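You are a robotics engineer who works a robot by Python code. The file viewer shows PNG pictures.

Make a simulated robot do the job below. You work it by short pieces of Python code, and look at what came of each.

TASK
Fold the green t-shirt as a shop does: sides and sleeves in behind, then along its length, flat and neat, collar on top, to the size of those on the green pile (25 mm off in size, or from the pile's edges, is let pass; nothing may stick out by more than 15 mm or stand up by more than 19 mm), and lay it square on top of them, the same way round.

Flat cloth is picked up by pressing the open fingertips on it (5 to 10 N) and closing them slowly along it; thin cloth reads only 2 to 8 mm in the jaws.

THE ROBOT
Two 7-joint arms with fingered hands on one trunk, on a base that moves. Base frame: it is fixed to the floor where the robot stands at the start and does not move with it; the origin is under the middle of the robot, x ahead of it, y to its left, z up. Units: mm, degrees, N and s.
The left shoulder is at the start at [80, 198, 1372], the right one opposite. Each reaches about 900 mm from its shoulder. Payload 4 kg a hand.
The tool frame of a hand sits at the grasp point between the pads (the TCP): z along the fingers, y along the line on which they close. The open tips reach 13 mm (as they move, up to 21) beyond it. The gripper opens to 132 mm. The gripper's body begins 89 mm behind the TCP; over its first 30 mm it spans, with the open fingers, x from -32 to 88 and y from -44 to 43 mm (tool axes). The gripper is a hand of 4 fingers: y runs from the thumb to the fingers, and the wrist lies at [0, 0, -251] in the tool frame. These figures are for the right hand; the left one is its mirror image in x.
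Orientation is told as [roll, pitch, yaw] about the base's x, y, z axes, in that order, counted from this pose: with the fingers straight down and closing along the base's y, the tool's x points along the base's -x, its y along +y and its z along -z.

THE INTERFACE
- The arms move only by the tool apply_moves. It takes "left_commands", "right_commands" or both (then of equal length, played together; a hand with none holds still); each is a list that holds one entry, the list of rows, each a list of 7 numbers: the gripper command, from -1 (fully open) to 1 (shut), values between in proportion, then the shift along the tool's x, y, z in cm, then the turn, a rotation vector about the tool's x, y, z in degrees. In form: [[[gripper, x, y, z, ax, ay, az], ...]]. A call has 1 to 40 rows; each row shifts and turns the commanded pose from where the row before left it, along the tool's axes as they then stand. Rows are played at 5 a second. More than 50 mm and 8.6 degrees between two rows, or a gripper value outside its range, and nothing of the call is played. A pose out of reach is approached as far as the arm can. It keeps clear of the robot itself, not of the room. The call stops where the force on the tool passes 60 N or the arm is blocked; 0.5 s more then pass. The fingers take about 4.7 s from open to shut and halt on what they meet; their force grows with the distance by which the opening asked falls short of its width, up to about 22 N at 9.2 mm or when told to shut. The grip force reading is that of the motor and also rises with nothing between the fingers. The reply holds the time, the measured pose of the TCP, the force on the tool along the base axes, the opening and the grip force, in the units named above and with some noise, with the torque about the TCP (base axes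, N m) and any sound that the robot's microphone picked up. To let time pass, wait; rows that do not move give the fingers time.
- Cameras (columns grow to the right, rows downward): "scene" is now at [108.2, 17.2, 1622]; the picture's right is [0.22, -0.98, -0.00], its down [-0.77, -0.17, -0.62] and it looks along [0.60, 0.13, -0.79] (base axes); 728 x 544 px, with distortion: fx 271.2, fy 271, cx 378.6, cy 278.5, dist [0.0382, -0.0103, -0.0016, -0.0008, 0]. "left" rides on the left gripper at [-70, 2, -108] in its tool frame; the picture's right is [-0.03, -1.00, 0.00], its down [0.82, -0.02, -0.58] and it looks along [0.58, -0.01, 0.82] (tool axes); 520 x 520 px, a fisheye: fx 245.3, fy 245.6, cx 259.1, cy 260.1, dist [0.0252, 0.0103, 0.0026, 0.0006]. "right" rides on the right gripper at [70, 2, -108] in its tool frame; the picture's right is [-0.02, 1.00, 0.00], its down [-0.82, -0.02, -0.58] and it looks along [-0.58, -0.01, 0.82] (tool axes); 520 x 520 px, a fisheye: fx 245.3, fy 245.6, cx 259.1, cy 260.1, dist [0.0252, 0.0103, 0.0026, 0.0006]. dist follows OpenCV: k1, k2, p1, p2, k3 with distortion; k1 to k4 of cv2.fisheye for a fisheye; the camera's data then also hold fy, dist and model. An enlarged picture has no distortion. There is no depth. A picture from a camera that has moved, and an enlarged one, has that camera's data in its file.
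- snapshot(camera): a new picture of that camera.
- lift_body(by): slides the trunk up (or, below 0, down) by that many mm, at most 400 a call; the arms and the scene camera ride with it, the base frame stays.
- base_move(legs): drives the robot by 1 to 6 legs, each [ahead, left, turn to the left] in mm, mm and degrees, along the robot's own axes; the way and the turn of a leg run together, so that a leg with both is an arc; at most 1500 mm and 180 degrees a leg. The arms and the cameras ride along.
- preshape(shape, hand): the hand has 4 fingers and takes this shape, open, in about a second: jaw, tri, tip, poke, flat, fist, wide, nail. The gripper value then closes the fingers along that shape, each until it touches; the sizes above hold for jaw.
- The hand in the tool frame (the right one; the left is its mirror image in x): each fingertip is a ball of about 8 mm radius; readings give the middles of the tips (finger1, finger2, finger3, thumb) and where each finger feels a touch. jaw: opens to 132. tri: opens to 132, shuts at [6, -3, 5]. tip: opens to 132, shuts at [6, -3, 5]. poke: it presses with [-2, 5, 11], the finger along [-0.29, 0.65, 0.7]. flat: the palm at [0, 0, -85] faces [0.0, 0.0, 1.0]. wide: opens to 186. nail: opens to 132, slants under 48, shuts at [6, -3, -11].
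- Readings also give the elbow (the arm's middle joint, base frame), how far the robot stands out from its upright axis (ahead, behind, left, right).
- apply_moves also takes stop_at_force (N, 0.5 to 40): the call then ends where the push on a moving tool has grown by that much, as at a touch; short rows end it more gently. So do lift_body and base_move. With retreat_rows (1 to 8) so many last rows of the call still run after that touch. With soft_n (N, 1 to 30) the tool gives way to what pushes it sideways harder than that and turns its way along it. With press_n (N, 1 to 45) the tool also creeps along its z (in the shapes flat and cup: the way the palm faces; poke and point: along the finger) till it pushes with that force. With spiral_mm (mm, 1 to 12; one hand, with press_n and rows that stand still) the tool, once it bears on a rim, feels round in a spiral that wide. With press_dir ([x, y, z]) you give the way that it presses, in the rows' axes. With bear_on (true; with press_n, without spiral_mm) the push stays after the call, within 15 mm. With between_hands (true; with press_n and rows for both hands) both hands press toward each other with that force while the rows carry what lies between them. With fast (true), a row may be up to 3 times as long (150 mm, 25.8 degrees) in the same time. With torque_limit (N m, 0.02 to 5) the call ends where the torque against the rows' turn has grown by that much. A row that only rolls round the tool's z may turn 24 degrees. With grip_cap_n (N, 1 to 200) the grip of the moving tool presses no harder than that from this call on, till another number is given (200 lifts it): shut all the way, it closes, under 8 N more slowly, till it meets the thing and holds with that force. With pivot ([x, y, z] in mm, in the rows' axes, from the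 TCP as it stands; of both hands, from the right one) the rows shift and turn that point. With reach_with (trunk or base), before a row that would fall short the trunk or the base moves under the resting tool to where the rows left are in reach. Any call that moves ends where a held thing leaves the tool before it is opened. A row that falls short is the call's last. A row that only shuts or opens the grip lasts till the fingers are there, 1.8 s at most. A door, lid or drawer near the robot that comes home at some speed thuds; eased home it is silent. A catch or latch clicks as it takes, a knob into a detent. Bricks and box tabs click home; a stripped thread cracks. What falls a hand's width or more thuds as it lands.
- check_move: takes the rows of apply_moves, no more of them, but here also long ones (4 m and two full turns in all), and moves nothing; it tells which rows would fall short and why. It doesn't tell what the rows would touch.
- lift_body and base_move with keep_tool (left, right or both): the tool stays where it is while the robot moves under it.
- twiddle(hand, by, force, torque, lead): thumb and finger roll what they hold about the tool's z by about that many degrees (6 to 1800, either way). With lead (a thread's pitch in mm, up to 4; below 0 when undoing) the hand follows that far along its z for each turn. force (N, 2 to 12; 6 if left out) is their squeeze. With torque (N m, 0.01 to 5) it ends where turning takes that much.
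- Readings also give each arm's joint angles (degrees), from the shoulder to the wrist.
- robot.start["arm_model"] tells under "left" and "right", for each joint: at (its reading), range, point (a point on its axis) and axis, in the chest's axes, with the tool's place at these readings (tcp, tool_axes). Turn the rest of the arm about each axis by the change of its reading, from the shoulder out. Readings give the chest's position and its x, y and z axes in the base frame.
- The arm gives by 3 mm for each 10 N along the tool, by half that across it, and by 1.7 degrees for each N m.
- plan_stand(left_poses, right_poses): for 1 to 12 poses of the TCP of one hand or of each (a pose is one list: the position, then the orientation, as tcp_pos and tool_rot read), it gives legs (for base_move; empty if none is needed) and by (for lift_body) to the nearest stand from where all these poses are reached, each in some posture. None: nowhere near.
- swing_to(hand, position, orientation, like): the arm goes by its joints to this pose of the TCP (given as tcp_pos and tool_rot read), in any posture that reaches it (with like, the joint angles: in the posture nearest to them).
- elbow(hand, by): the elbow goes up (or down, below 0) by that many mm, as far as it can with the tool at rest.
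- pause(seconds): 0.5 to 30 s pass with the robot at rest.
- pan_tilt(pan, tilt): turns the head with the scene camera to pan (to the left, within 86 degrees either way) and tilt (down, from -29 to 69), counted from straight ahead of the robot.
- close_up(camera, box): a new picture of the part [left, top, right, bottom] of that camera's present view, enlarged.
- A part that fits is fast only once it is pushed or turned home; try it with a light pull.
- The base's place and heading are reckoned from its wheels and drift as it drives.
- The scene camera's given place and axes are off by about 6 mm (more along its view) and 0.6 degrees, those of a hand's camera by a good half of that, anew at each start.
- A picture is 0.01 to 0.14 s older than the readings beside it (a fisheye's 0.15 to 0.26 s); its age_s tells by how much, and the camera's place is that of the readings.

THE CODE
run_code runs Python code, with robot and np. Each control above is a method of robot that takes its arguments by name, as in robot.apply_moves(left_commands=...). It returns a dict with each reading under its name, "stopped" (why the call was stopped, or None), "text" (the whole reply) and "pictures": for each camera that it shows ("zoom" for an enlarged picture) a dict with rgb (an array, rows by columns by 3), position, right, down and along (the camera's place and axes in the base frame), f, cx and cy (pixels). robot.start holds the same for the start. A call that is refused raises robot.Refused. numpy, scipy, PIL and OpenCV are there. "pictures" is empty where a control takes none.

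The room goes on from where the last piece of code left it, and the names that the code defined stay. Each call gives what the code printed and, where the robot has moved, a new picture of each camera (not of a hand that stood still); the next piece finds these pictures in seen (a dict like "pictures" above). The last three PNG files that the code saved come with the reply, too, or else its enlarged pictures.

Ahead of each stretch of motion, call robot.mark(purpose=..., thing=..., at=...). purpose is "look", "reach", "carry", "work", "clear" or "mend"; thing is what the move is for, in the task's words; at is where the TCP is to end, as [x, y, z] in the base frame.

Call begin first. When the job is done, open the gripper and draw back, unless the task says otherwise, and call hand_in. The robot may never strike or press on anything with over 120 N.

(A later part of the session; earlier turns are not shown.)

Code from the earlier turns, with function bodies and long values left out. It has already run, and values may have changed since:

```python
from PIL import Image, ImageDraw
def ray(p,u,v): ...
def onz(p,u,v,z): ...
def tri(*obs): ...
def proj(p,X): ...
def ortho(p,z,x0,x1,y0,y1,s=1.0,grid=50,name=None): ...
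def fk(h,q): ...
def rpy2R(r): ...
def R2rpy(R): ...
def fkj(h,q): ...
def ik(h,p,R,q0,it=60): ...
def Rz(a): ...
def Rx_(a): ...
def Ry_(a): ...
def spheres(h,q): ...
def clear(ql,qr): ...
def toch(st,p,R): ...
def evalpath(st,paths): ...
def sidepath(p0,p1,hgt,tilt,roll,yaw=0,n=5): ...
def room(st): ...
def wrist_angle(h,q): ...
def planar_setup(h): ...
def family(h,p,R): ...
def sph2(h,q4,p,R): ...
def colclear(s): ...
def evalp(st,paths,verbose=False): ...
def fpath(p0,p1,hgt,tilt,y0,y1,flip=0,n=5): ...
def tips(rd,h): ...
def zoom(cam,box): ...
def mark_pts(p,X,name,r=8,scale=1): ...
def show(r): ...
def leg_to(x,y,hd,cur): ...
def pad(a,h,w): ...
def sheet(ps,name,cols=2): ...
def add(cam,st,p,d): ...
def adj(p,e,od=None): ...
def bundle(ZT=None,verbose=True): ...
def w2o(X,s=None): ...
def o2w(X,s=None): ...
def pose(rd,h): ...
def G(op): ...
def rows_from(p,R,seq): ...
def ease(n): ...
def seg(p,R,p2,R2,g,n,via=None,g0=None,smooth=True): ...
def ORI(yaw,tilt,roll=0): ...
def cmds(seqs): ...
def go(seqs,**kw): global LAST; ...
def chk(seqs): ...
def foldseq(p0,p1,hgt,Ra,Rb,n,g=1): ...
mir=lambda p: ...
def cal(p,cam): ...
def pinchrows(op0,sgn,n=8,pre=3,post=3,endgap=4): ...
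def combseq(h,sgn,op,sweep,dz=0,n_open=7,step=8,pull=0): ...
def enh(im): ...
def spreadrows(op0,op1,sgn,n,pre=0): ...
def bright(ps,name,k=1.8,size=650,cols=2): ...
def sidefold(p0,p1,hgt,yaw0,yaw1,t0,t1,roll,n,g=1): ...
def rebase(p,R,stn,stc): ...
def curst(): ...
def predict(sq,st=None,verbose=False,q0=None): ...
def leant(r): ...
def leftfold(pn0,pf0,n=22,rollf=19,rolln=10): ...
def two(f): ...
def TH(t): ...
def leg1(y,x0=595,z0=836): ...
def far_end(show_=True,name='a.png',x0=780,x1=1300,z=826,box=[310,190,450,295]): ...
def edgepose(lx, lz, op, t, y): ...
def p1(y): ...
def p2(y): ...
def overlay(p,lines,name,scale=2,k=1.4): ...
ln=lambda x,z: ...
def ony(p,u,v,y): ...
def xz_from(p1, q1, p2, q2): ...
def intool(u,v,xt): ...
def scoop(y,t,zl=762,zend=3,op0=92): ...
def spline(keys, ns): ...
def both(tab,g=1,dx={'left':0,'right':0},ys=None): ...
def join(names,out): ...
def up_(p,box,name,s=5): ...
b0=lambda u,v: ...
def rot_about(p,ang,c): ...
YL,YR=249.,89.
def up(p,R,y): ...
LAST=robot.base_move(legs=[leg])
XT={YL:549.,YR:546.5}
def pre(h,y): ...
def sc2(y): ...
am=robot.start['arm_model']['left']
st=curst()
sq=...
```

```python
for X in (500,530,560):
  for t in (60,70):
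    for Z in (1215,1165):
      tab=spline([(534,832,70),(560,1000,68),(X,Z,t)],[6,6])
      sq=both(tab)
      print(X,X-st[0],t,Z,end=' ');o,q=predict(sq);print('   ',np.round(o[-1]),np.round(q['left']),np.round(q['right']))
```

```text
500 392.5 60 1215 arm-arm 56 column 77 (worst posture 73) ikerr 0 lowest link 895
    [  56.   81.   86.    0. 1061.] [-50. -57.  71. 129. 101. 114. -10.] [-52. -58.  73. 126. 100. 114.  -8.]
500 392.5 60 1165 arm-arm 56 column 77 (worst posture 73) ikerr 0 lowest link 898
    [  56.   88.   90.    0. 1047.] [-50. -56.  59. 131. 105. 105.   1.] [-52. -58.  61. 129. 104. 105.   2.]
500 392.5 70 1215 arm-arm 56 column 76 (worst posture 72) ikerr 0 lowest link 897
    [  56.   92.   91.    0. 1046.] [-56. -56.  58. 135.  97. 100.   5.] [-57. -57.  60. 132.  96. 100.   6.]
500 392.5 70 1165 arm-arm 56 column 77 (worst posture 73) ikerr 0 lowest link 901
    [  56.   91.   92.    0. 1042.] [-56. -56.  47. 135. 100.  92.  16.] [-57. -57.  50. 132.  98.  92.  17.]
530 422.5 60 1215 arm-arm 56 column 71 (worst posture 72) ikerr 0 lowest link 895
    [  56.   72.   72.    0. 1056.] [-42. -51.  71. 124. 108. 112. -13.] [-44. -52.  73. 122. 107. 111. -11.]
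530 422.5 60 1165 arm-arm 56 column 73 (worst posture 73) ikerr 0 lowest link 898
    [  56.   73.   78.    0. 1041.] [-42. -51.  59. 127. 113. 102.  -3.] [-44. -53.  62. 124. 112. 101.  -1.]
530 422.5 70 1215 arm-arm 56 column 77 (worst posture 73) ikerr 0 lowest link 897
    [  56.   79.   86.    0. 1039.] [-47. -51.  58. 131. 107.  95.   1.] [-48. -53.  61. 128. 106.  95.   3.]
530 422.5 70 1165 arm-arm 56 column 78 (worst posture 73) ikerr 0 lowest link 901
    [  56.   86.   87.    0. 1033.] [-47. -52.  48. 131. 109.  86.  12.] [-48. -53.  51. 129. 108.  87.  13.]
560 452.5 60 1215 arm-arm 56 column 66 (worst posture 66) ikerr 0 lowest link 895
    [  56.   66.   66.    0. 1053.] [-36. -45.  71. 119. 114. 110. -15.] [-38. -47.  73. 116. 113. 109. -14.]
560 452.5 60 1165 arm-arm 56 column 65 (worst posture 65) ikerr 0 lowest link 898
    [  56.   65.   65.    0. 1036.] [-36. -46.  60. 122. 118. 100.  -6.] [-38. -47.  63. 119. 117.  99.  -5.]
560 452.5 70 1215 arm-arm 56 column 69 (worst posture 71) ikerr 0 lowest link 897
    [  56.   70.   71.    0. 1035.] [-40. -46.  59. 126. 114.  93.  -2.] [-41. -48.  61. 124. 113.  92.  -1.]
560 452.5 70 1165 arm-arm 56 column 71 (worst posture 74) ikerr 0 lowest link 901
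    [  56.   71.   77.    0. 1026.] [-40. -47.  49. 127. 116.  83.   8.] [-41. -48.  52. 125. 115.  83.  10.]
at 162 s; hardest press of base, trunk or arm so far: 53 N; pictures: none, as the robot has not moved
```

```python
def maxx(h,yrel,z,t,dz):
    q=np.array([0,30,30,40,130,100,0.]) 
    q=np.array(LAST[h+'_joint angles']);best=None
    st=(0,0,0,dz)
    path=spline([(430,832,70),(600,z+60,50),(700,z,t)],[5,5])
    for x,zz,tt in path:
        p,R=toch(st,np.array([x,yrel,zz]),TH(tt));q,e=ik(h,p,R,q,it=40)
    for x in range(700,950,5):
        p,R=toch(st,np.array([x,yrel,z]),TH(t));q2,e=ik(h,p,R,q,it=60)
        if e>1:break
        q=q2;best=x
    return best,np.round(q)
for dz in (-5,-60,-120,-200):
    for t in (10,20,30,40):
        print(dz,t,maxx('left',80,885,t,dz),maxx('left',80,870,t,dz)[0])
```

```text
-5 10 (715, array([-11.,  69., -12.,  19., 156.,  77., -10.])) 705
-5 20 (750, array([-11.,  60.,  -2.,  18., 157.,  67.,  -5.])) 745
-5 30 (780, array([-12.,  56.,  -0.,  20., 158.,  55.,   1.])) 775
-5 40 (805, array([-12.,  56.,  -3.,  20., 156.,  40.,  10.])) 800
-60 10 (730, array([-11.,  64.,   2.,  17., 152.,  87., -14.])) 725
-60 20 (770, array([-11.,  65.,  -1.,  18., 155.,  73.,  -8.])) 765
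-60 30 (805, array([-11.,  67.,  -5.,  18., 157.,  58.,  -1.])) 800
-60 40 (830, array([-11.,  61.,  -2.,  20., 157.,  46.,   6.])) 825
-120 10 (745, array([-11.,  70.,   1.,  17., 150.,  94., -17.])) 745
-120 20 (785, array([-11.,  69.,   1.,  18., 153.,  81., -11.])) 785
-120 30 (820, array([-11.,  67.,   1.,  19., 155.,  67.,  -5.])) 820
-120 40 (850, array([-11.,  66.,  -1.,  19., 156.,  52.,   2.])) 845
-200 10 (755, array([-11.,  77.,   2.,  16., 146., 103., -22.])) 755
-200 20 (800, array([-10.,  85., -12.,  19., 151.,  86., -14.])) 795
-200 30 (835, array([-11.,  75.,   0.,  17., 153.,  75.,  -9.])) 835
-200 40 (870, array([-11.,  80.,  -9.,  17., 156.,  57.,  -1.])) 865
at 162 s; hardest press of base, trunk or arm so far: 53 N; pictures: none, as the robot has not moved
```

```python
e=ease(17)
tab=[(534.5+ 12*np.sin(np.pi*s)+3*s,832+(1212-832)*s,70-5*s) for s in e]
sq=both(tab,dx={'left':1.3,'right':-1.3})
o,q=predict(sq);chk(sq)
robot.mark(purpose='carry',thing='green t-shirt (folded)',at=[537,169,1212])
go(sq)
```

```text
arm-arm 56 column 72 (worst posture 74) ikerr 0 lowest link 881
every row is in reach
left fingertips at the last pose, as now bent (base frame): [[538.0, 266.0, 1203.0], [538.0, 230.0, 1203.0], [546.0, 230.0, 1220.0], [546.0, 266.0, 1220.0]]
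right fingertips at the last pose, as now bent (base frame): [[535.0, 71.0, 1202.0], [536.0, 107.0, 1203.0], [544.0, 107.0, 1220.0], [544.0, 71.0, 1220.0]]
stopped None t 168.1 base [109.0, 165.1, -0.0] chest [107.8, 166.1, 1366.5]
left [538.8, 247.8, 1211.6] [-65.2, 0.0, 90.1] F [0.7, 2.0, -0.2] op 13.3 gf 21.9 q [-43.4, -49.7, 63.9, 126.5, 109.3, 102.1, -5.8]
right [536.5, 88.2, 1211.4] [-65.0, 0.1, 89.7] F [1.1, 2.3, -2.0] op 8.5 gf 21.6 q [-45.0, -51.2, 66.0, 125.0, 107.9, 102.4, -4.6]
at 168 s; hardest press of base, trunk or arm so far: 53 N; pictures: scene, right, left
```

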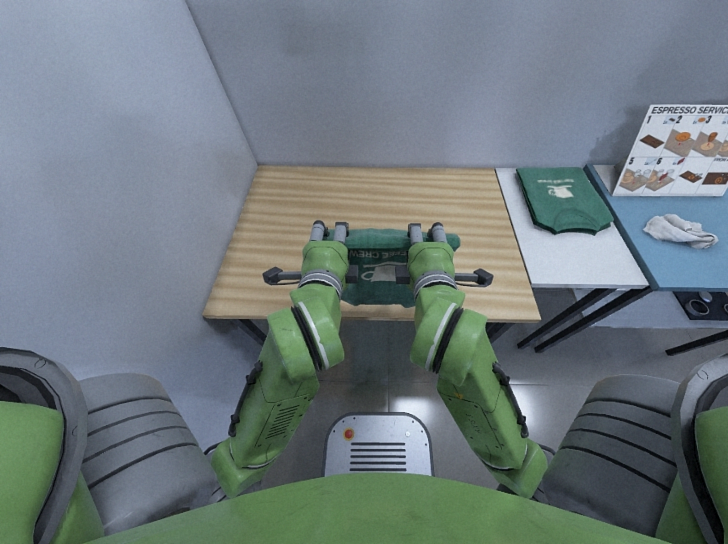

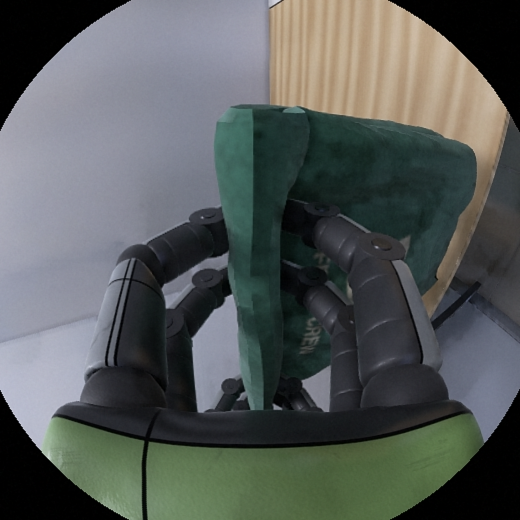

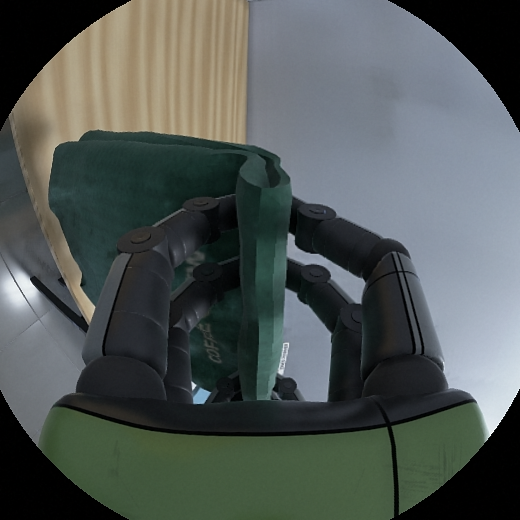

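```python
pz=zoom('scene',[300,205,480,340]);pzs=cal(pz,'scene')
pl_=zoom('left',[20,90,280,350]);pr_=zoom('right',[260,70,520,330])
plc=cal(pl_,'left');prc=cal(pr_,'right')
def gam(a,g=0.6):return (255*(a/255.)**g).astype(np.uint8)
Image.fromarray(gam(pz['rgb'])).save('a.png');Image.fromarray(gam(pl_['rgb'])).save('b.png');Image.fromarray(gam(pr_['rgb'])).save('c.png')
```

```text
at 169 s; hardest press of base, trunk or arm so far: 53 N; pictures: a.png, b.png, c.png
```

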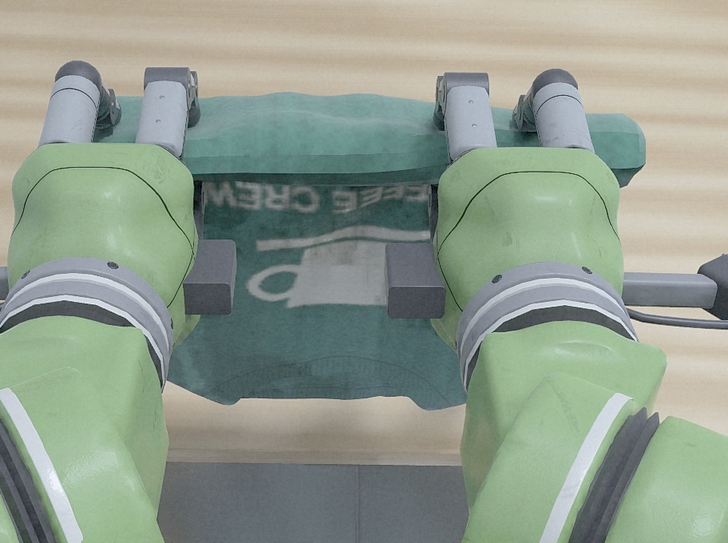

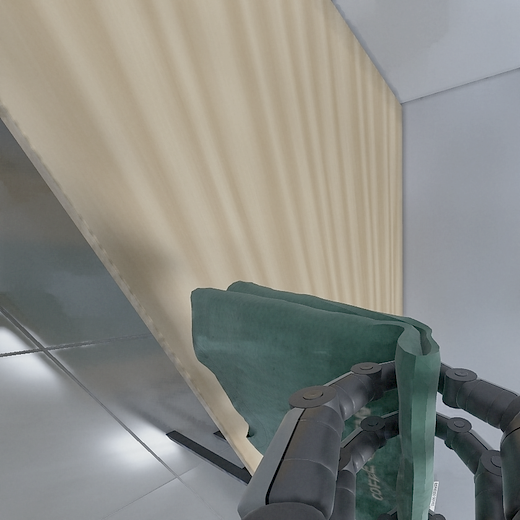

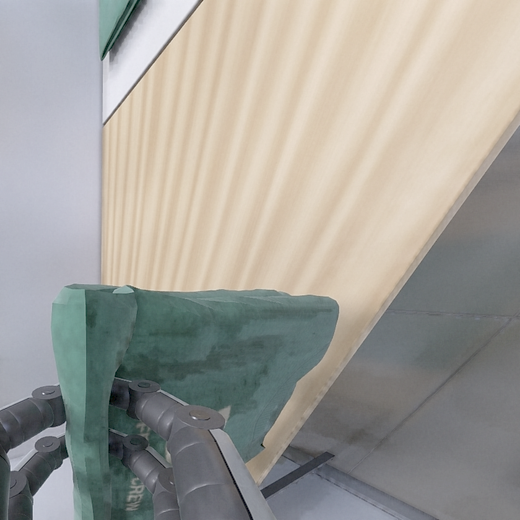

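```python
print('L collar',tri((pzs,228,404),(plc,198,359)),tri((pzs,228,404),(prc,266,447)),tri((plc,198,359),(prc,266,447)))
print('R collar',tri((pzs,428,410),(plc,250,436)),tri((pzs,428,410),(prc,327,355)),tri((plc,250,436),(prc,327,355)))
def ony(p,u,v,y):
    o,d=ray(p,u,v);return np.round(o+d*(y-o[1])/d[1])
for y in (288,294):print('L shoulder',ony(plc,193,291,y),'L hem',ony(plc,234,283,y))
for y in (20,26):print('R shoulder',ony(prc,337,300,y),'R hem',ony(prc,270,290,y))
```

```text
L collar (array([540.30283718, 229.39996295, 925.08598778]), [0.3, 0.3]) (array([543.14814116, 229.52660441, 915.98214466]), [1.8, 1.8]) (array([541.59640777, 227.64338475, 917.62402363]), [0.6, 0.6])
R collar (array([550.09575557,  87.23935806, 900.22014365]), [1.5, 1.5]) (array([537.9439617 ,  89.59908909, 920.79682059]), [0.8, 0.8]) (array([545.05510629,  92.08576116, 907.96047564]), [3.9, 3.9])
L shoulder [639. 288. 746.] L hem [873. 288. 430.]
L shoulder [597. 294. 853.] L hem [782. 294. 603.]
R shoulder [ 430.   20. 1281.] R hem [ 410.   20. 1309.]
R shoulder [ 472.   26. 1160.] R hem [ 551.   26. 1051.]
at 169 s; hardest press of base, trunk or arm so far: 53 N; pictures: none, as the robot has not moved
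```

```python
print(LAST['stands out'])
ps=cal(robot.snapshot(camera='scene')['pictures']['scene'],'scene')
def onx(p,u,v,x):
    o,d=ray(p,u,v);return o+d*(x-o[0])/d[0]
P=onx(ps,379,412,109+280);print('base front',P)
for uv in ((324,468),(434,468),(327,440),(431,440)):print(uv,np.round(onz(ps,*uv,P[2])))
pz=zoom('scene',[430,270,680,420]);pzc=cal(pz,'scene');Image.fromarray(gam(pz['rgb'],0.7)).save('a.png')
pp=zoom('scene',[490,150,640,262]);ppc=cal(pp,'scene')
ortho(ppc,855,820,1300,-780,-340,s=1.8,name='b.png');
```

```text
[450.0, 280.0, 370.0, 380.0]
base front [ 389.          162.2421205  -286.99888672]
(324, 468) [ 105.  474. -287.]
(434, 468) [ 107. -152. -287.]
(327, 440) [ 240.  472. -287.]
(431, 440) [ 242. -149. -287.]
at 169 s; hardest press of base, trunk or arm so far: 53 N; pictures: a.png, b.png
```

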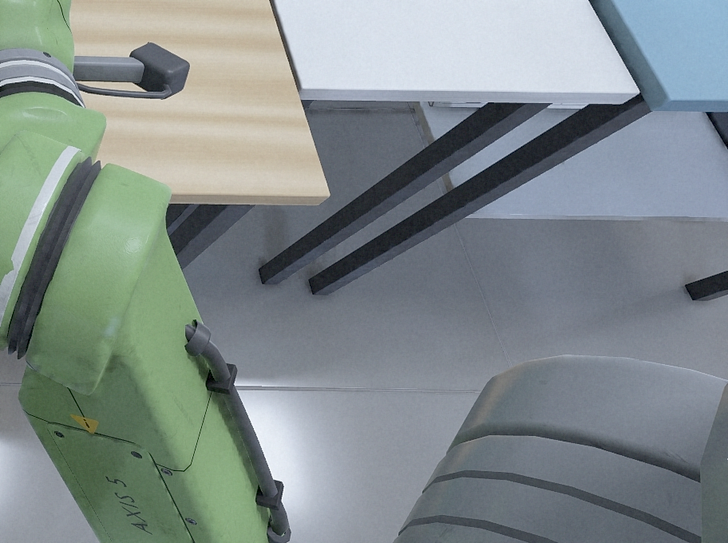

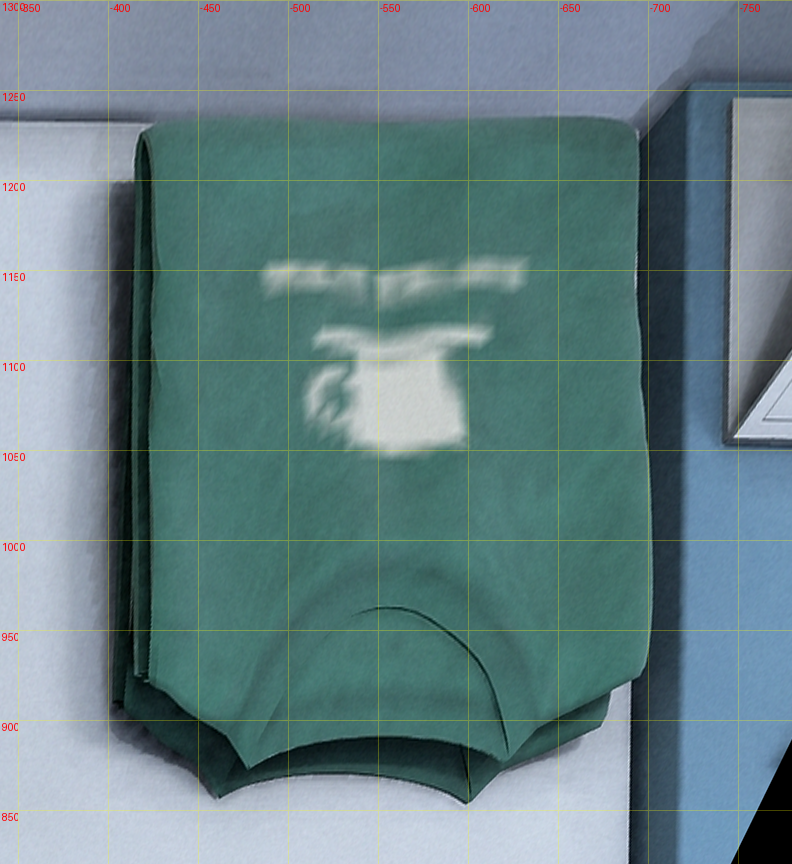

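```python
def cam_at(cam,p,rot):
    pic=cal(robot.snapshot(camera=cam)['pictures'][cam],cam)
    p0=np.array(LAST[cam+'_tcp_pos']);R0_=rpy2R(LAST[cam+'_tool_rot']);R1=rpy2R(rot);M=R1@R0_.T
    q=dict(pic);q['position']=np.array(p)+M@(np.array(pic['position'])-p0)
    for k in('right','down','along'):q[k]=M@np.array(pic[k])
    return q
cr=cam_at('right',[449.2,95.4,922.4],[-44.8,0.3,89.7]);cl=cam_at('left',[450.1,256.6,923.1],[-45.0,-0.2,89.7])
print(tri((ps,348,434),(cr,483,243)),tri((ps,348,434),(cl,5,160)),tri((ps,409,434),(cl,39,248)),tri((ps,409,434),(cr,514,153)))
for z in (200,250,300):
    print(z,[np.round(onz(ps,*uv,z)[:2]-[109,165]) for uv in ((379,412),(324,468),(434,468),(327,440),(431,440),(338,420),(420,420))])
print('legs',np.round(onz(pzc,265,283,0)),np.round(onz(pzc,315,294,0)))
for uv in ((457,368),(520,346),(537,352)):print(np.round(onz(ps,*uv,0)))
```

```text
(array([250.49693331, 294.66321499, 257.20753639]), [2.6, 2.6]) (array([251.73694176, 297.89133062, 254.26190983]), [1.6, 1.6]) (array([251.82894541,  32.89195048, 231.32315113]), [3.0, 3.0]) (array([253.68120363,  37.50042735, 279.1329012 ]), [1.9, 1.9])
200 [array([234.,  -2.]), array([ 22., 230.]), array([  24., -236.]), array([123., 228.]), array([ 124., -233.]), array([201., 186.]), array([ 202., -191.])]
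250 [array([229.,  -2.]), array([ 25., 222.]), array([  27., -227.]), array([122., 220.]), array([ 123., -225.]), array([197., 180.]), array([ 198., -184.])]
300 [array([224.,  -2.]), array([ 28., 214.]), array([  29., -219.]), array([121., 212.]), array([ 123., -217.]), array([193., 173.]), array([ 195., -177.])]
legs [ 707. -672.    0.] [ 685. -766.    0.]
[ 592. -287.    0.]
[ 725. -682.    0.]
[ 690. -772.    0.]
at 169 s; hardest press of base, trunk or arm so far: 53 N; pictures: none, as the robot has not moved
```

```python
robot.mark(purpose='carry',thing='green t-shirt (folded)',at=[718,-565,1212])
cur=LAST['robot x, y, heading']
leg=leg_to(290,-566,0,cur);print(leg)
LAST=robot.base_move(legs=[leg]);show(LAST)
```

```text
[181.0, -731.1, 0.0]
stopped None t 172.9 base [290.3, -582.0, -0.7] chest [291.0, -582.8, 1366.5]
left [722.9, -504.5, 1210.9] [-64.7, -0.3, 89.6] F [1.1, -0.3, 0.6] op 13.3 gf 22.1 q [-43.2, -49.8, 64.5, 126.1, 109.2, 102.8, -6.4]
right [718.1, -663.2, 1211.0] [-64.9, -0.3, 89.2] F [2.1, 1.2, -0.1] op 8.5 gf 21.7 q [-45.3, -51.1, 66.0, 125.1, 107.7, 102.6, -4.4]
at 173 s; hardest press of base, trunk or arm so far: 53 N; pictures: scene, right, left
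```

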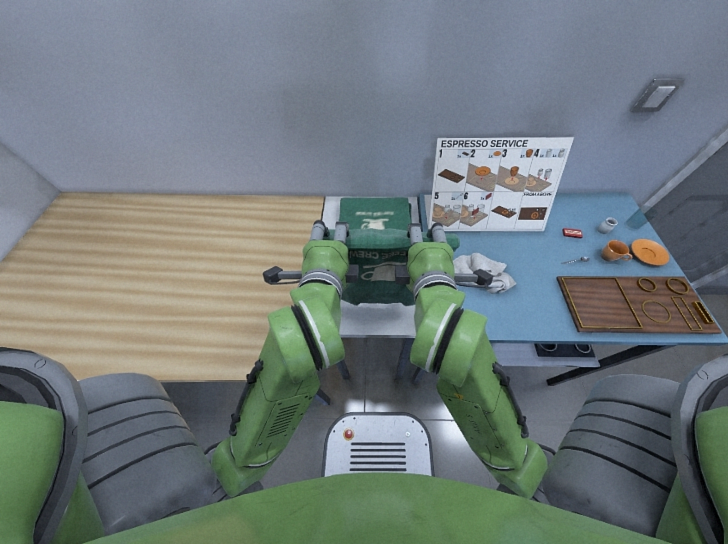

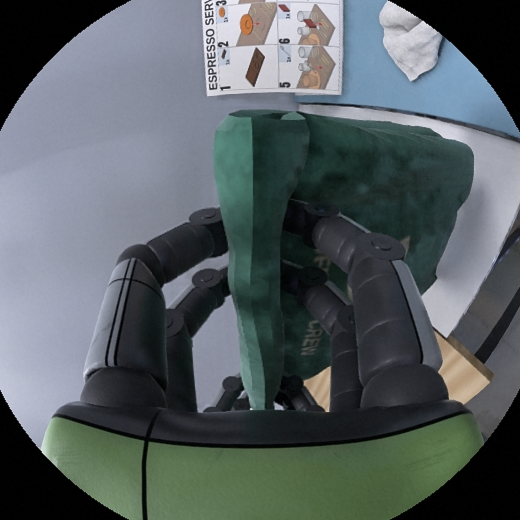

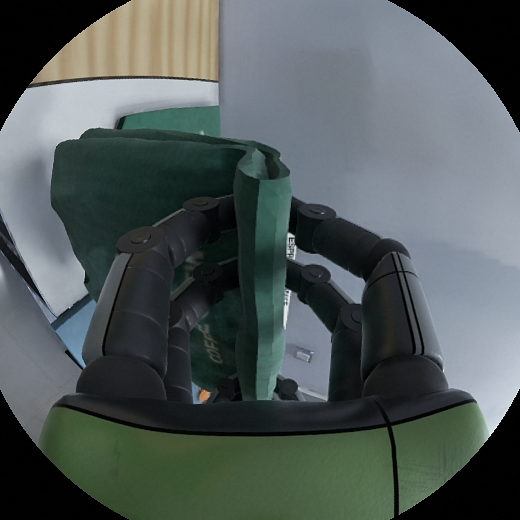

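```python
pz=zoom('scene',[300,170,480,305]);pzs=cal(pz,'scene')
Image.fromarray(gam(pz['rgb'],0.8)).save('a.png')
ortho(pzs,855,1000,1300,-800,-340,s=1.8,name='b.png');
plc=cal(robot.snapshot(camera='left')['pictures']['left'],'left')
ortho(plc,855,640,1300,-640,-280,s=1.3,name='c.png');
ps=cal(robot.snapshot(camera='scene')['pictures']['scene'],'scene')
print('sign top-left',np.round(onz(ps,437.5,138,1109)),'bottom-left',np.round(onz(ps,430,228,844)))
for uv in ((347,378),(398,380),(413,383),(328,404)):print(np.round(onz(ps,*uv,0)))
```

```text
sign top-left [1215. -771. 1109.] bottom-left [1082. -778.  844.]
[ 717. -405.    0.]
[ 704. -694.    0.]
[ 688. -777.    0.]
[ 584. -310.    0.]
at 174 s; hardest press of base, trunk or arm so far: 53 N; pictures: a.png, b.png, c.png
```

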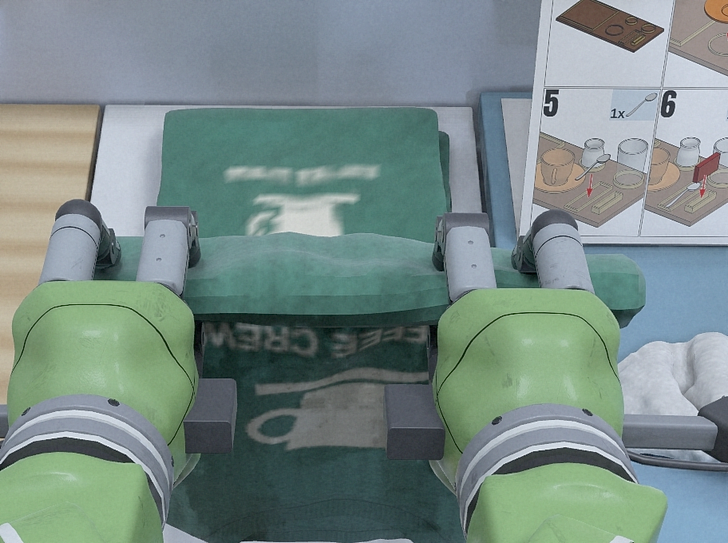

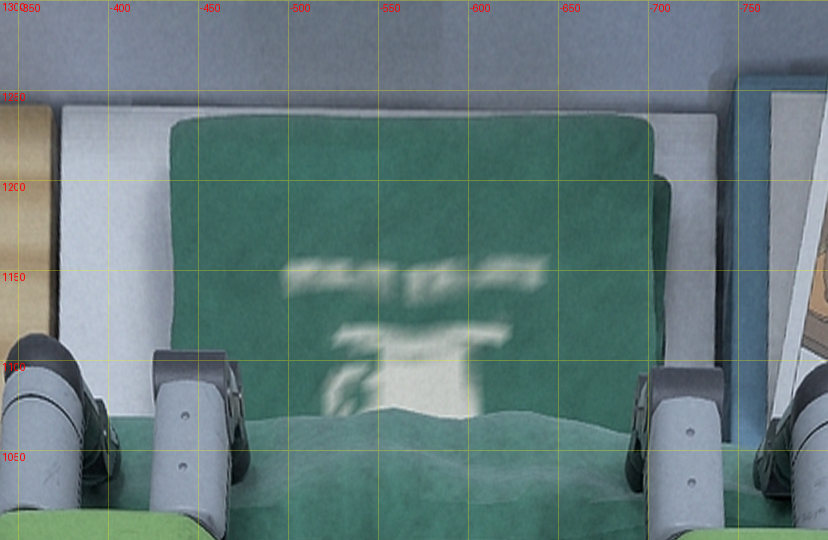

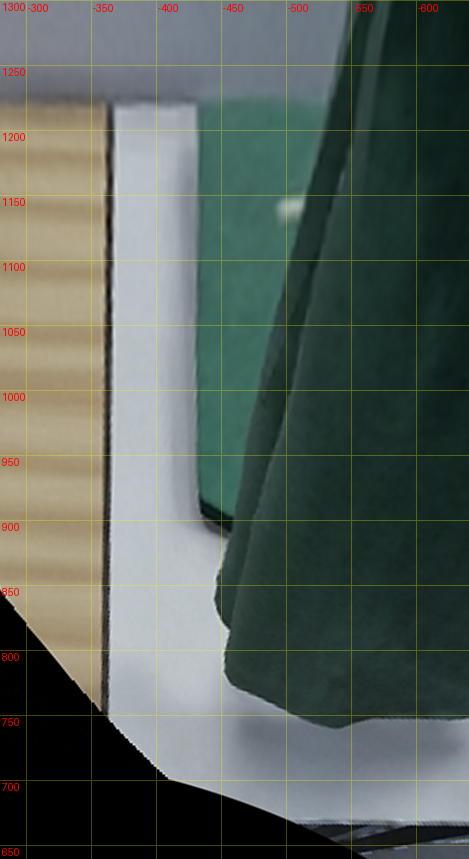

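```python
YL,YR=-478.,-638.
st=curst();st1=(st[0],st[1],st[2],st[3]-85)
pl,Rl=pose(LAST,'left');pr,Rr=pose(LAST,'right')
def b_(p,R,y):
    p=p-[0,0,85]
    return seg(p,R,np.array([765,y,1104]),TH(60),1,6,via=[p[0]+15,y,p[2]])
sqb={'left':b_(pl,Rl,YL),'right':b_(pr,Rr,YR)}
o,q=predict(sqb,st=st1);print(np.round(q['left']),np.round(q['right']))
st2=(431,-578,0,st1[3])
tab=spline([(905,1104,60),(960,1090,55),(1030,1045,48),(1085,995,40),(1130,945,33),(1165,900,27),(1185,880,22)],[3,3,3,3,3,3])
o,q2=predict(both(tab),st=st2,q0=q,verbose=True)
```

```text
arm-arm 54 column 52 (worst posture 53) ikerr 0 lowest link 958
[-27. -45.  65. 119. 125. 101. -14.] [-39. -41.  69. 110. 115. 104.  -8.]
0 [ 56.  52.  52.   0. 961.] [-26. -41.  68. 114. 126. 103. -16.] [-35. -39.  70. 107. 118. 104. -11.]
1 [ 56.  48.  48.   0. 964.] [-24. -37.  69. 109. 128. 104. -17.] [-32. -35.  71. 103. 121. 105. -12.]
2 [ 56.  44.  44.   0. 967.] [-22. -33.  69. 103. 130. 104. -19.] [-29. -31.  71.  98. 123. 105. -14.]
3 [ 56.  42.  43.   0. 970.] [-20. -29.  69.  97. 132. 104. -20.] [-27. -27.  71.  92. 126. 105. -15.]
4 [ 56.  44.  37.   0. 973.] [-18. -23.  68.  90. 134. 104. -20.] [-24. -22.  69.  86. 129. 104. -15.]
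5 [ 56.  49.  35.   0. 976.] [-16. -18.  66.  84. 136. 103. -20.] [-22. -16.  67.  80. 131. 103. -15.]
6 [ 56.  56.  38.   0. 980.] [-15. -13.  64.  78. 137. 102. -20.] [-21. -11.  65.  74. 134. 102. -15.]
7 [ 56.  65.  43.   0. 985.] [-14.  -8.  62.  73. 139. 102. -20.] [-20.  -6.  63.  69. 135. 102. -15.]
8 [ 56.  75.  52.   0. 990.] [-13.  -3.  59.  67. 140. 101. -20.] [-18.  -1.  60.  64. 137. 101. -15.]
9 [ 56.  86.  63.   0. 996.] [-13.   2.  56.  62. 141. 100. -20.] [-17.   4.  57.  59. 139.  99. -15.]
10 [  56.   98.   82.    0. 1002.] [-12.   7.  53.  57. 143.  99. -19.] [-17.   9.  53.  54. 141.  98. -15.]
11 [  56.  111.   97.    0. 1008.] [-11.  12.  50.  52. 144.  97. -19.] [-16.  14.  49.  49. 142.  96. -14.]
12 [  56.  124.  119.    0. 1015.] [-11.  17.  46.  47. 146.  95. -18.] [-15.  19.  45.  44. 144.  94. -13.]
13 [  56.  137.  135.    0. 1023.] [-11.  22.  41.  43. 147.  93. -17.] [-15.  24.  40.  40. 146.  91. -12.]
14 [  56.  150.  149.    0. 1029.] [-10.  27.  37.  38. 148.  91. -17.] [-14.  30.  36.  35. 147.  89. -12.]
15 [  56.  162.  164.    0. 1034.] [-10.  32.  33.  34. 149.  89. -16.] [-14.  35.  32.  31. 148.  87. -11.]
16 [  56.  174.  177.    0. 1040.] [-10.  37.  29.  30. 150.  87. -16.] [-14.  41.  27.  27. 149.  86. -11.]
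17 [  56.  184.  183.    0. 1048.] [-10.  42.  25.  27. 151.  86. -15.] [-13.  46.  22.  24. 151.  84. -10.]
arm-arm 56 column 42 (worst posture 35) ikerr 0 lowest link 961
at 174 s; hardest press of base, trunk or arm so far: 53 N; pictures: none, as the robot has not moved
```

```python
robot.mark(purpose='carry',thing='green t-shirt (folded)',at=[765,-558,1104])
LAST=robot.lift_body(by=-85);show(LAST)
pl,Rl=pose(LAST,'left');pr,Rr=pose(LAST,'right')
def b_(p,R,y):return seg(p,R,np.array([765,y,1104]),TH(60),1,7,via=[p[0]+15,y,p[2]])
go({'left':b_(pl,Rl,YL),'right':b_(pr,Rr,YR)})
pz=zoom('scene',[300,205,480,340]);pzs=cal(pz,'scene')
pl_=zoom('left',[20,90,280,350]);pr_=zoom('right',[260,70,520,330])
plc=cal(pl_,'left');prc=cal(pr_,'right')
Image.fromarray(gam(pz['rgb'])).save('a.png');Image.fromarray(gam(pl_['rgb'])).save('b.png');Image.fromarray(gam(pr_['rgb'])).save('c.png')
```

```text
stopped None t 175.9 base [290.4, -582.6, -0.5] chest [289.5, -579.5, 1282.6]
left [721.8, -502.0, 1126.4] [-64.7, -0.2, 89.6] F [2.1, 0.6, 1.1] op 13.3 gf 22.2 q [-43.2, -49.2, 63.8, 126.3, 109.2, 102.9, -6.6]
right [717.0, -660.7, 1126.9] [-65.0, -0.2, 89.2] F [-0.6, 0.6, -0.5] op 8.5 gf 22.4 q [-45.2, -50.7, 65.3, 125.3, 107.7, 102.6, -4.5]
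stopped None t 178.5 base [290.4, -582.6, -0.5] chest [289.7, -579.4, 1282.7]
left [765.1, -478.7, 1103.8] [-60.2, 0.0, 90.0] F [1.8, 0.1, 1.9] op 13.3 gf 21.6 q [-28.1, -43.6, 64.4, 119.6, 123.8, 101.3, -13.4]
right [764.6, -637.9, 1103.6] [-60.2, 0.1, 89.9] F [2.3, 2.6, 0.6] op 8.5 gf 21.8 q [-38.8, -40.7, 68.0, 111.5, 114.9, 103.5, -8.3]
at 179 s; hardest press of base, trunk or arm so far: 53 N; pictures: scene, right, left, a.png, b.png, c.png
```

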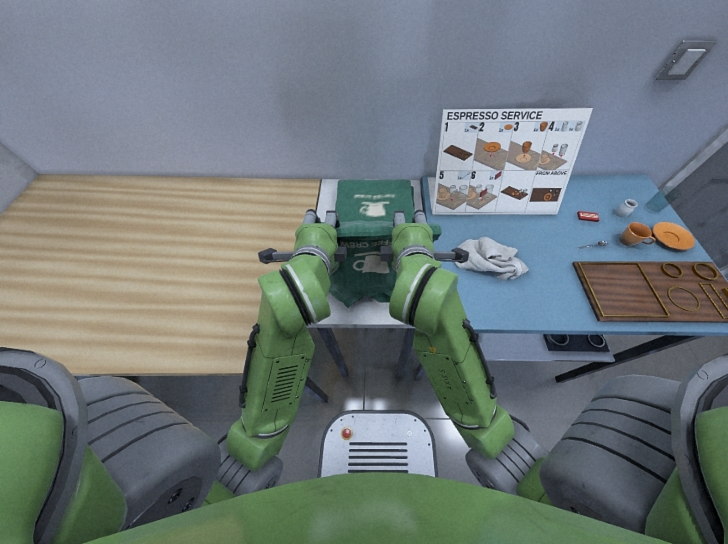

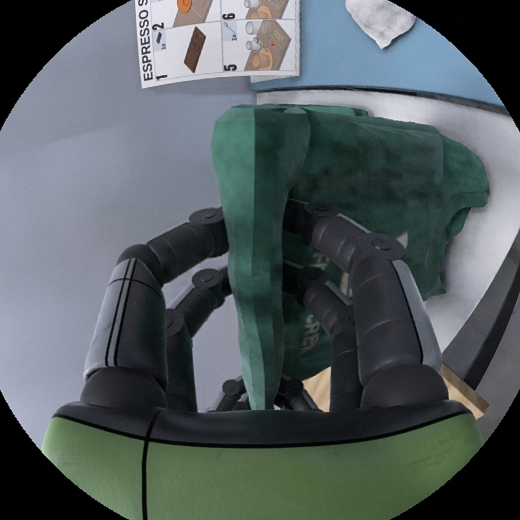

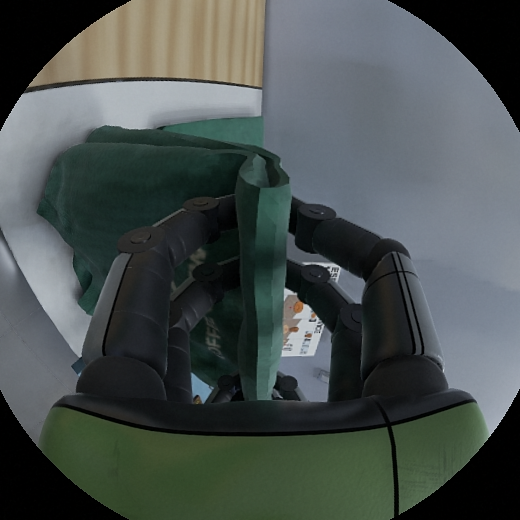

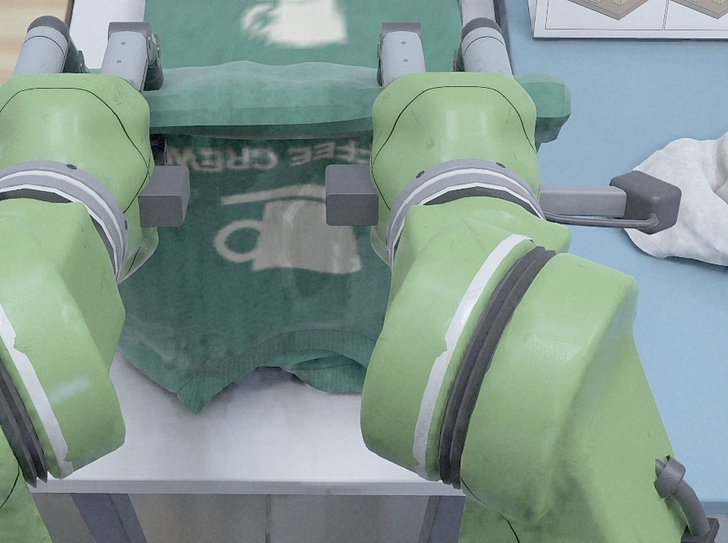

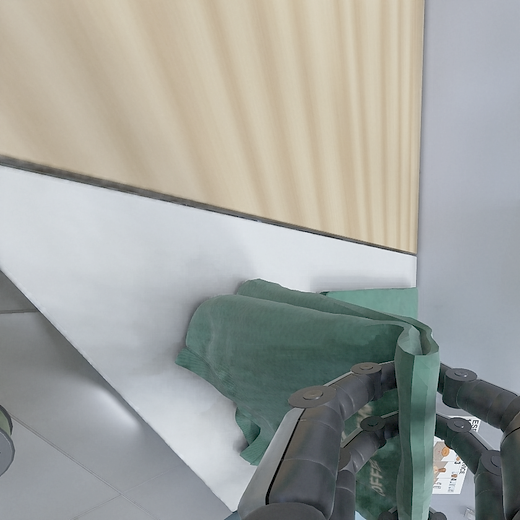

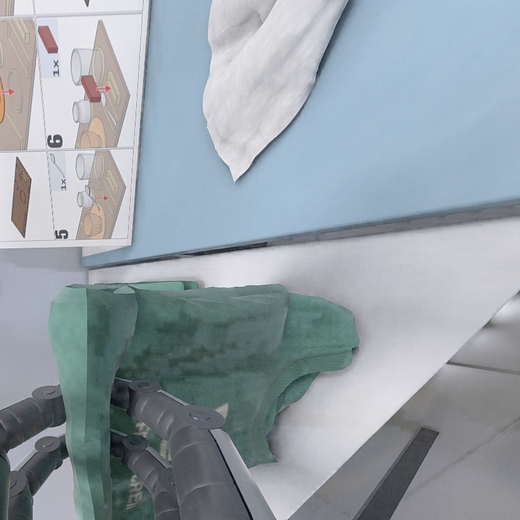

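```python
pz=zoom('scene',[320,255,410,322]);pzs=cal(pz,'scene')
pl_=zoom('left',[25,105,165,245]);pr_=zoom('right',[380,95,520,235])
plc=cal(pl_,'left');prc=cal(pr_,'right')
for p,n in((pz,'a.png'),(pl_,'b.png'),(pr_,'c.png')):
    I=Image.fromarray(gam(p['rgb'],0.6));I.resize((int(I.width*1.5),int(I.height*1.5)),Image.BICUBIC).save(n)
```

```text
at 179 s; hardest press of base, trunk or arm so far: 53 N; pictures: a.png, b.png, c.png
```

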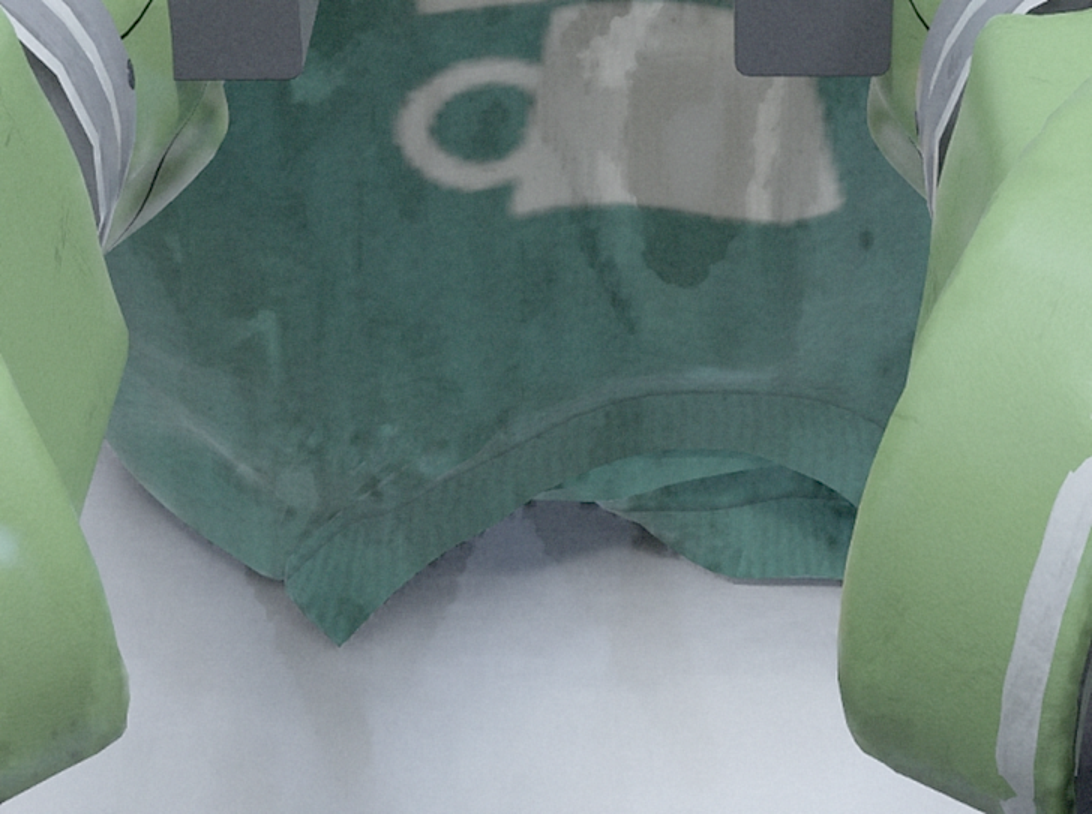

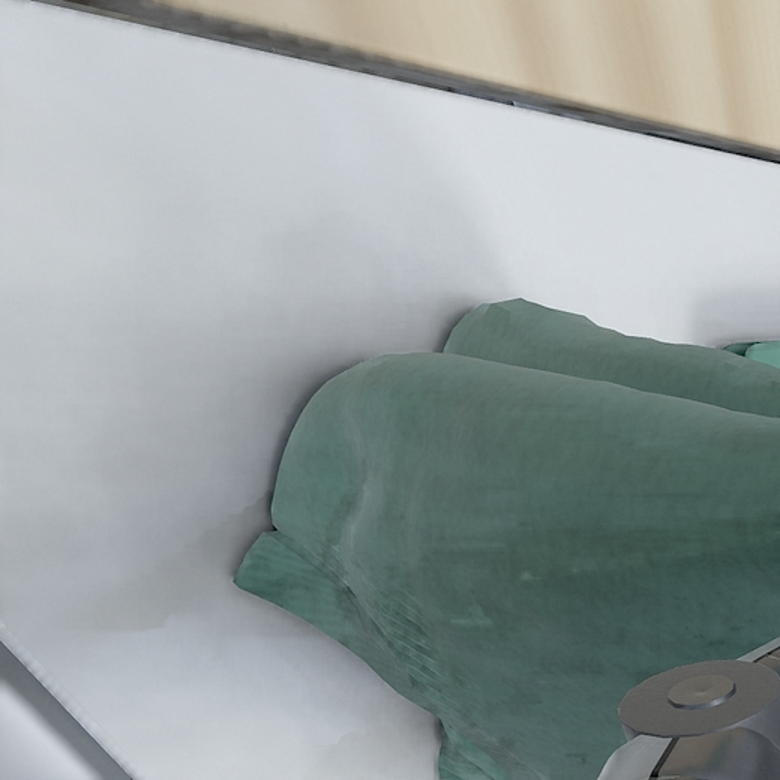

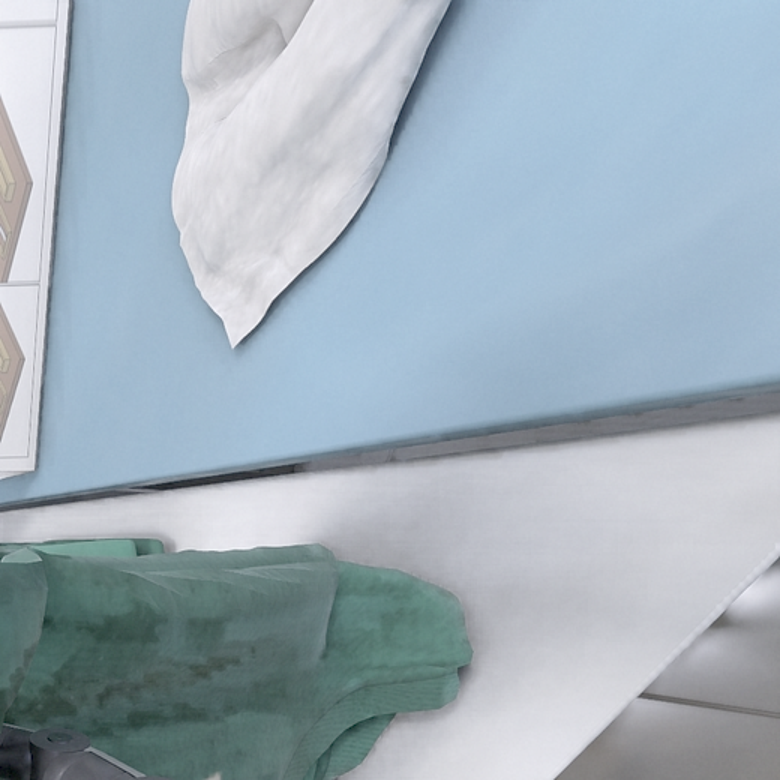

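```python
print(np.round(onz(pzs,340/1.5,645/1.5,823)),np.round(onz(plc,235/1.5,582/1.5,823)),np.round(onz(prc,466/1.5,660/1.5,823)))
tab=spline([(765,1104,60),(778,1125,60),(800,1134,60)],[2,3])
robot.mark(purpose='carry',thing='green t-shirt (folded)',at=[800,-558,1134])
sq=both(tab);predict(sq);go(sq)
def look3(sb=[320,240,410,307],lb=[25,105,185,265],rb=[360,85,520,245],k=1.3):
    global pzs,plc,prc
    pz=zoom('scene',sb);pzs=cal(pz,'scene')
    pl_=zoom('left',lb);pr_=zoom('right',rb)
    plc=cal(pl_,'left');prc=cal(pr_,'right')
    for p,n in((pz,'a.png'),(pl_,'b.png'),(pr_,'c.png')):
        I=Image.fromarray(gam(p['rgb'],0.6));I.resize((int(I.width*k),int(I.height*k)),Image.BICUBIC).save(n)
look3()
```

```text
[ 724. -496.  823.] [ 721. -494.  823.] [ 725. -652.  823.]
arm-arm 56 column 47 (worst posture 47) ikerr 0 lowest link 962
stopped None t 180.6 base [290.4, -582.6, -0.5] chest [289.9, -579.4, 1282.7]
left [799.7, -477.9, 1134.5] [-59.7, 0.0, 90.0] F [1.7, 1.1, 0.5] op 13.3 gf 22.0 q [-23.7, -36.2, 71.7, 109.7, 125.2, 106.6, -20.3]
right [800.0, -637.7, 1134.4] [-59.7, 0.1, 89.9] F [-0.3, 0.6, -1.8] op 8.5 gf 22.2 q [-33.8, -32.9, 73.8, 102.4, 117.4, 107.3, -15.1]
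at 182 s; hardest press of base, trunk or arm so far: 53 N; pictures: scene, right, left, a.png, b.png, c.png
```

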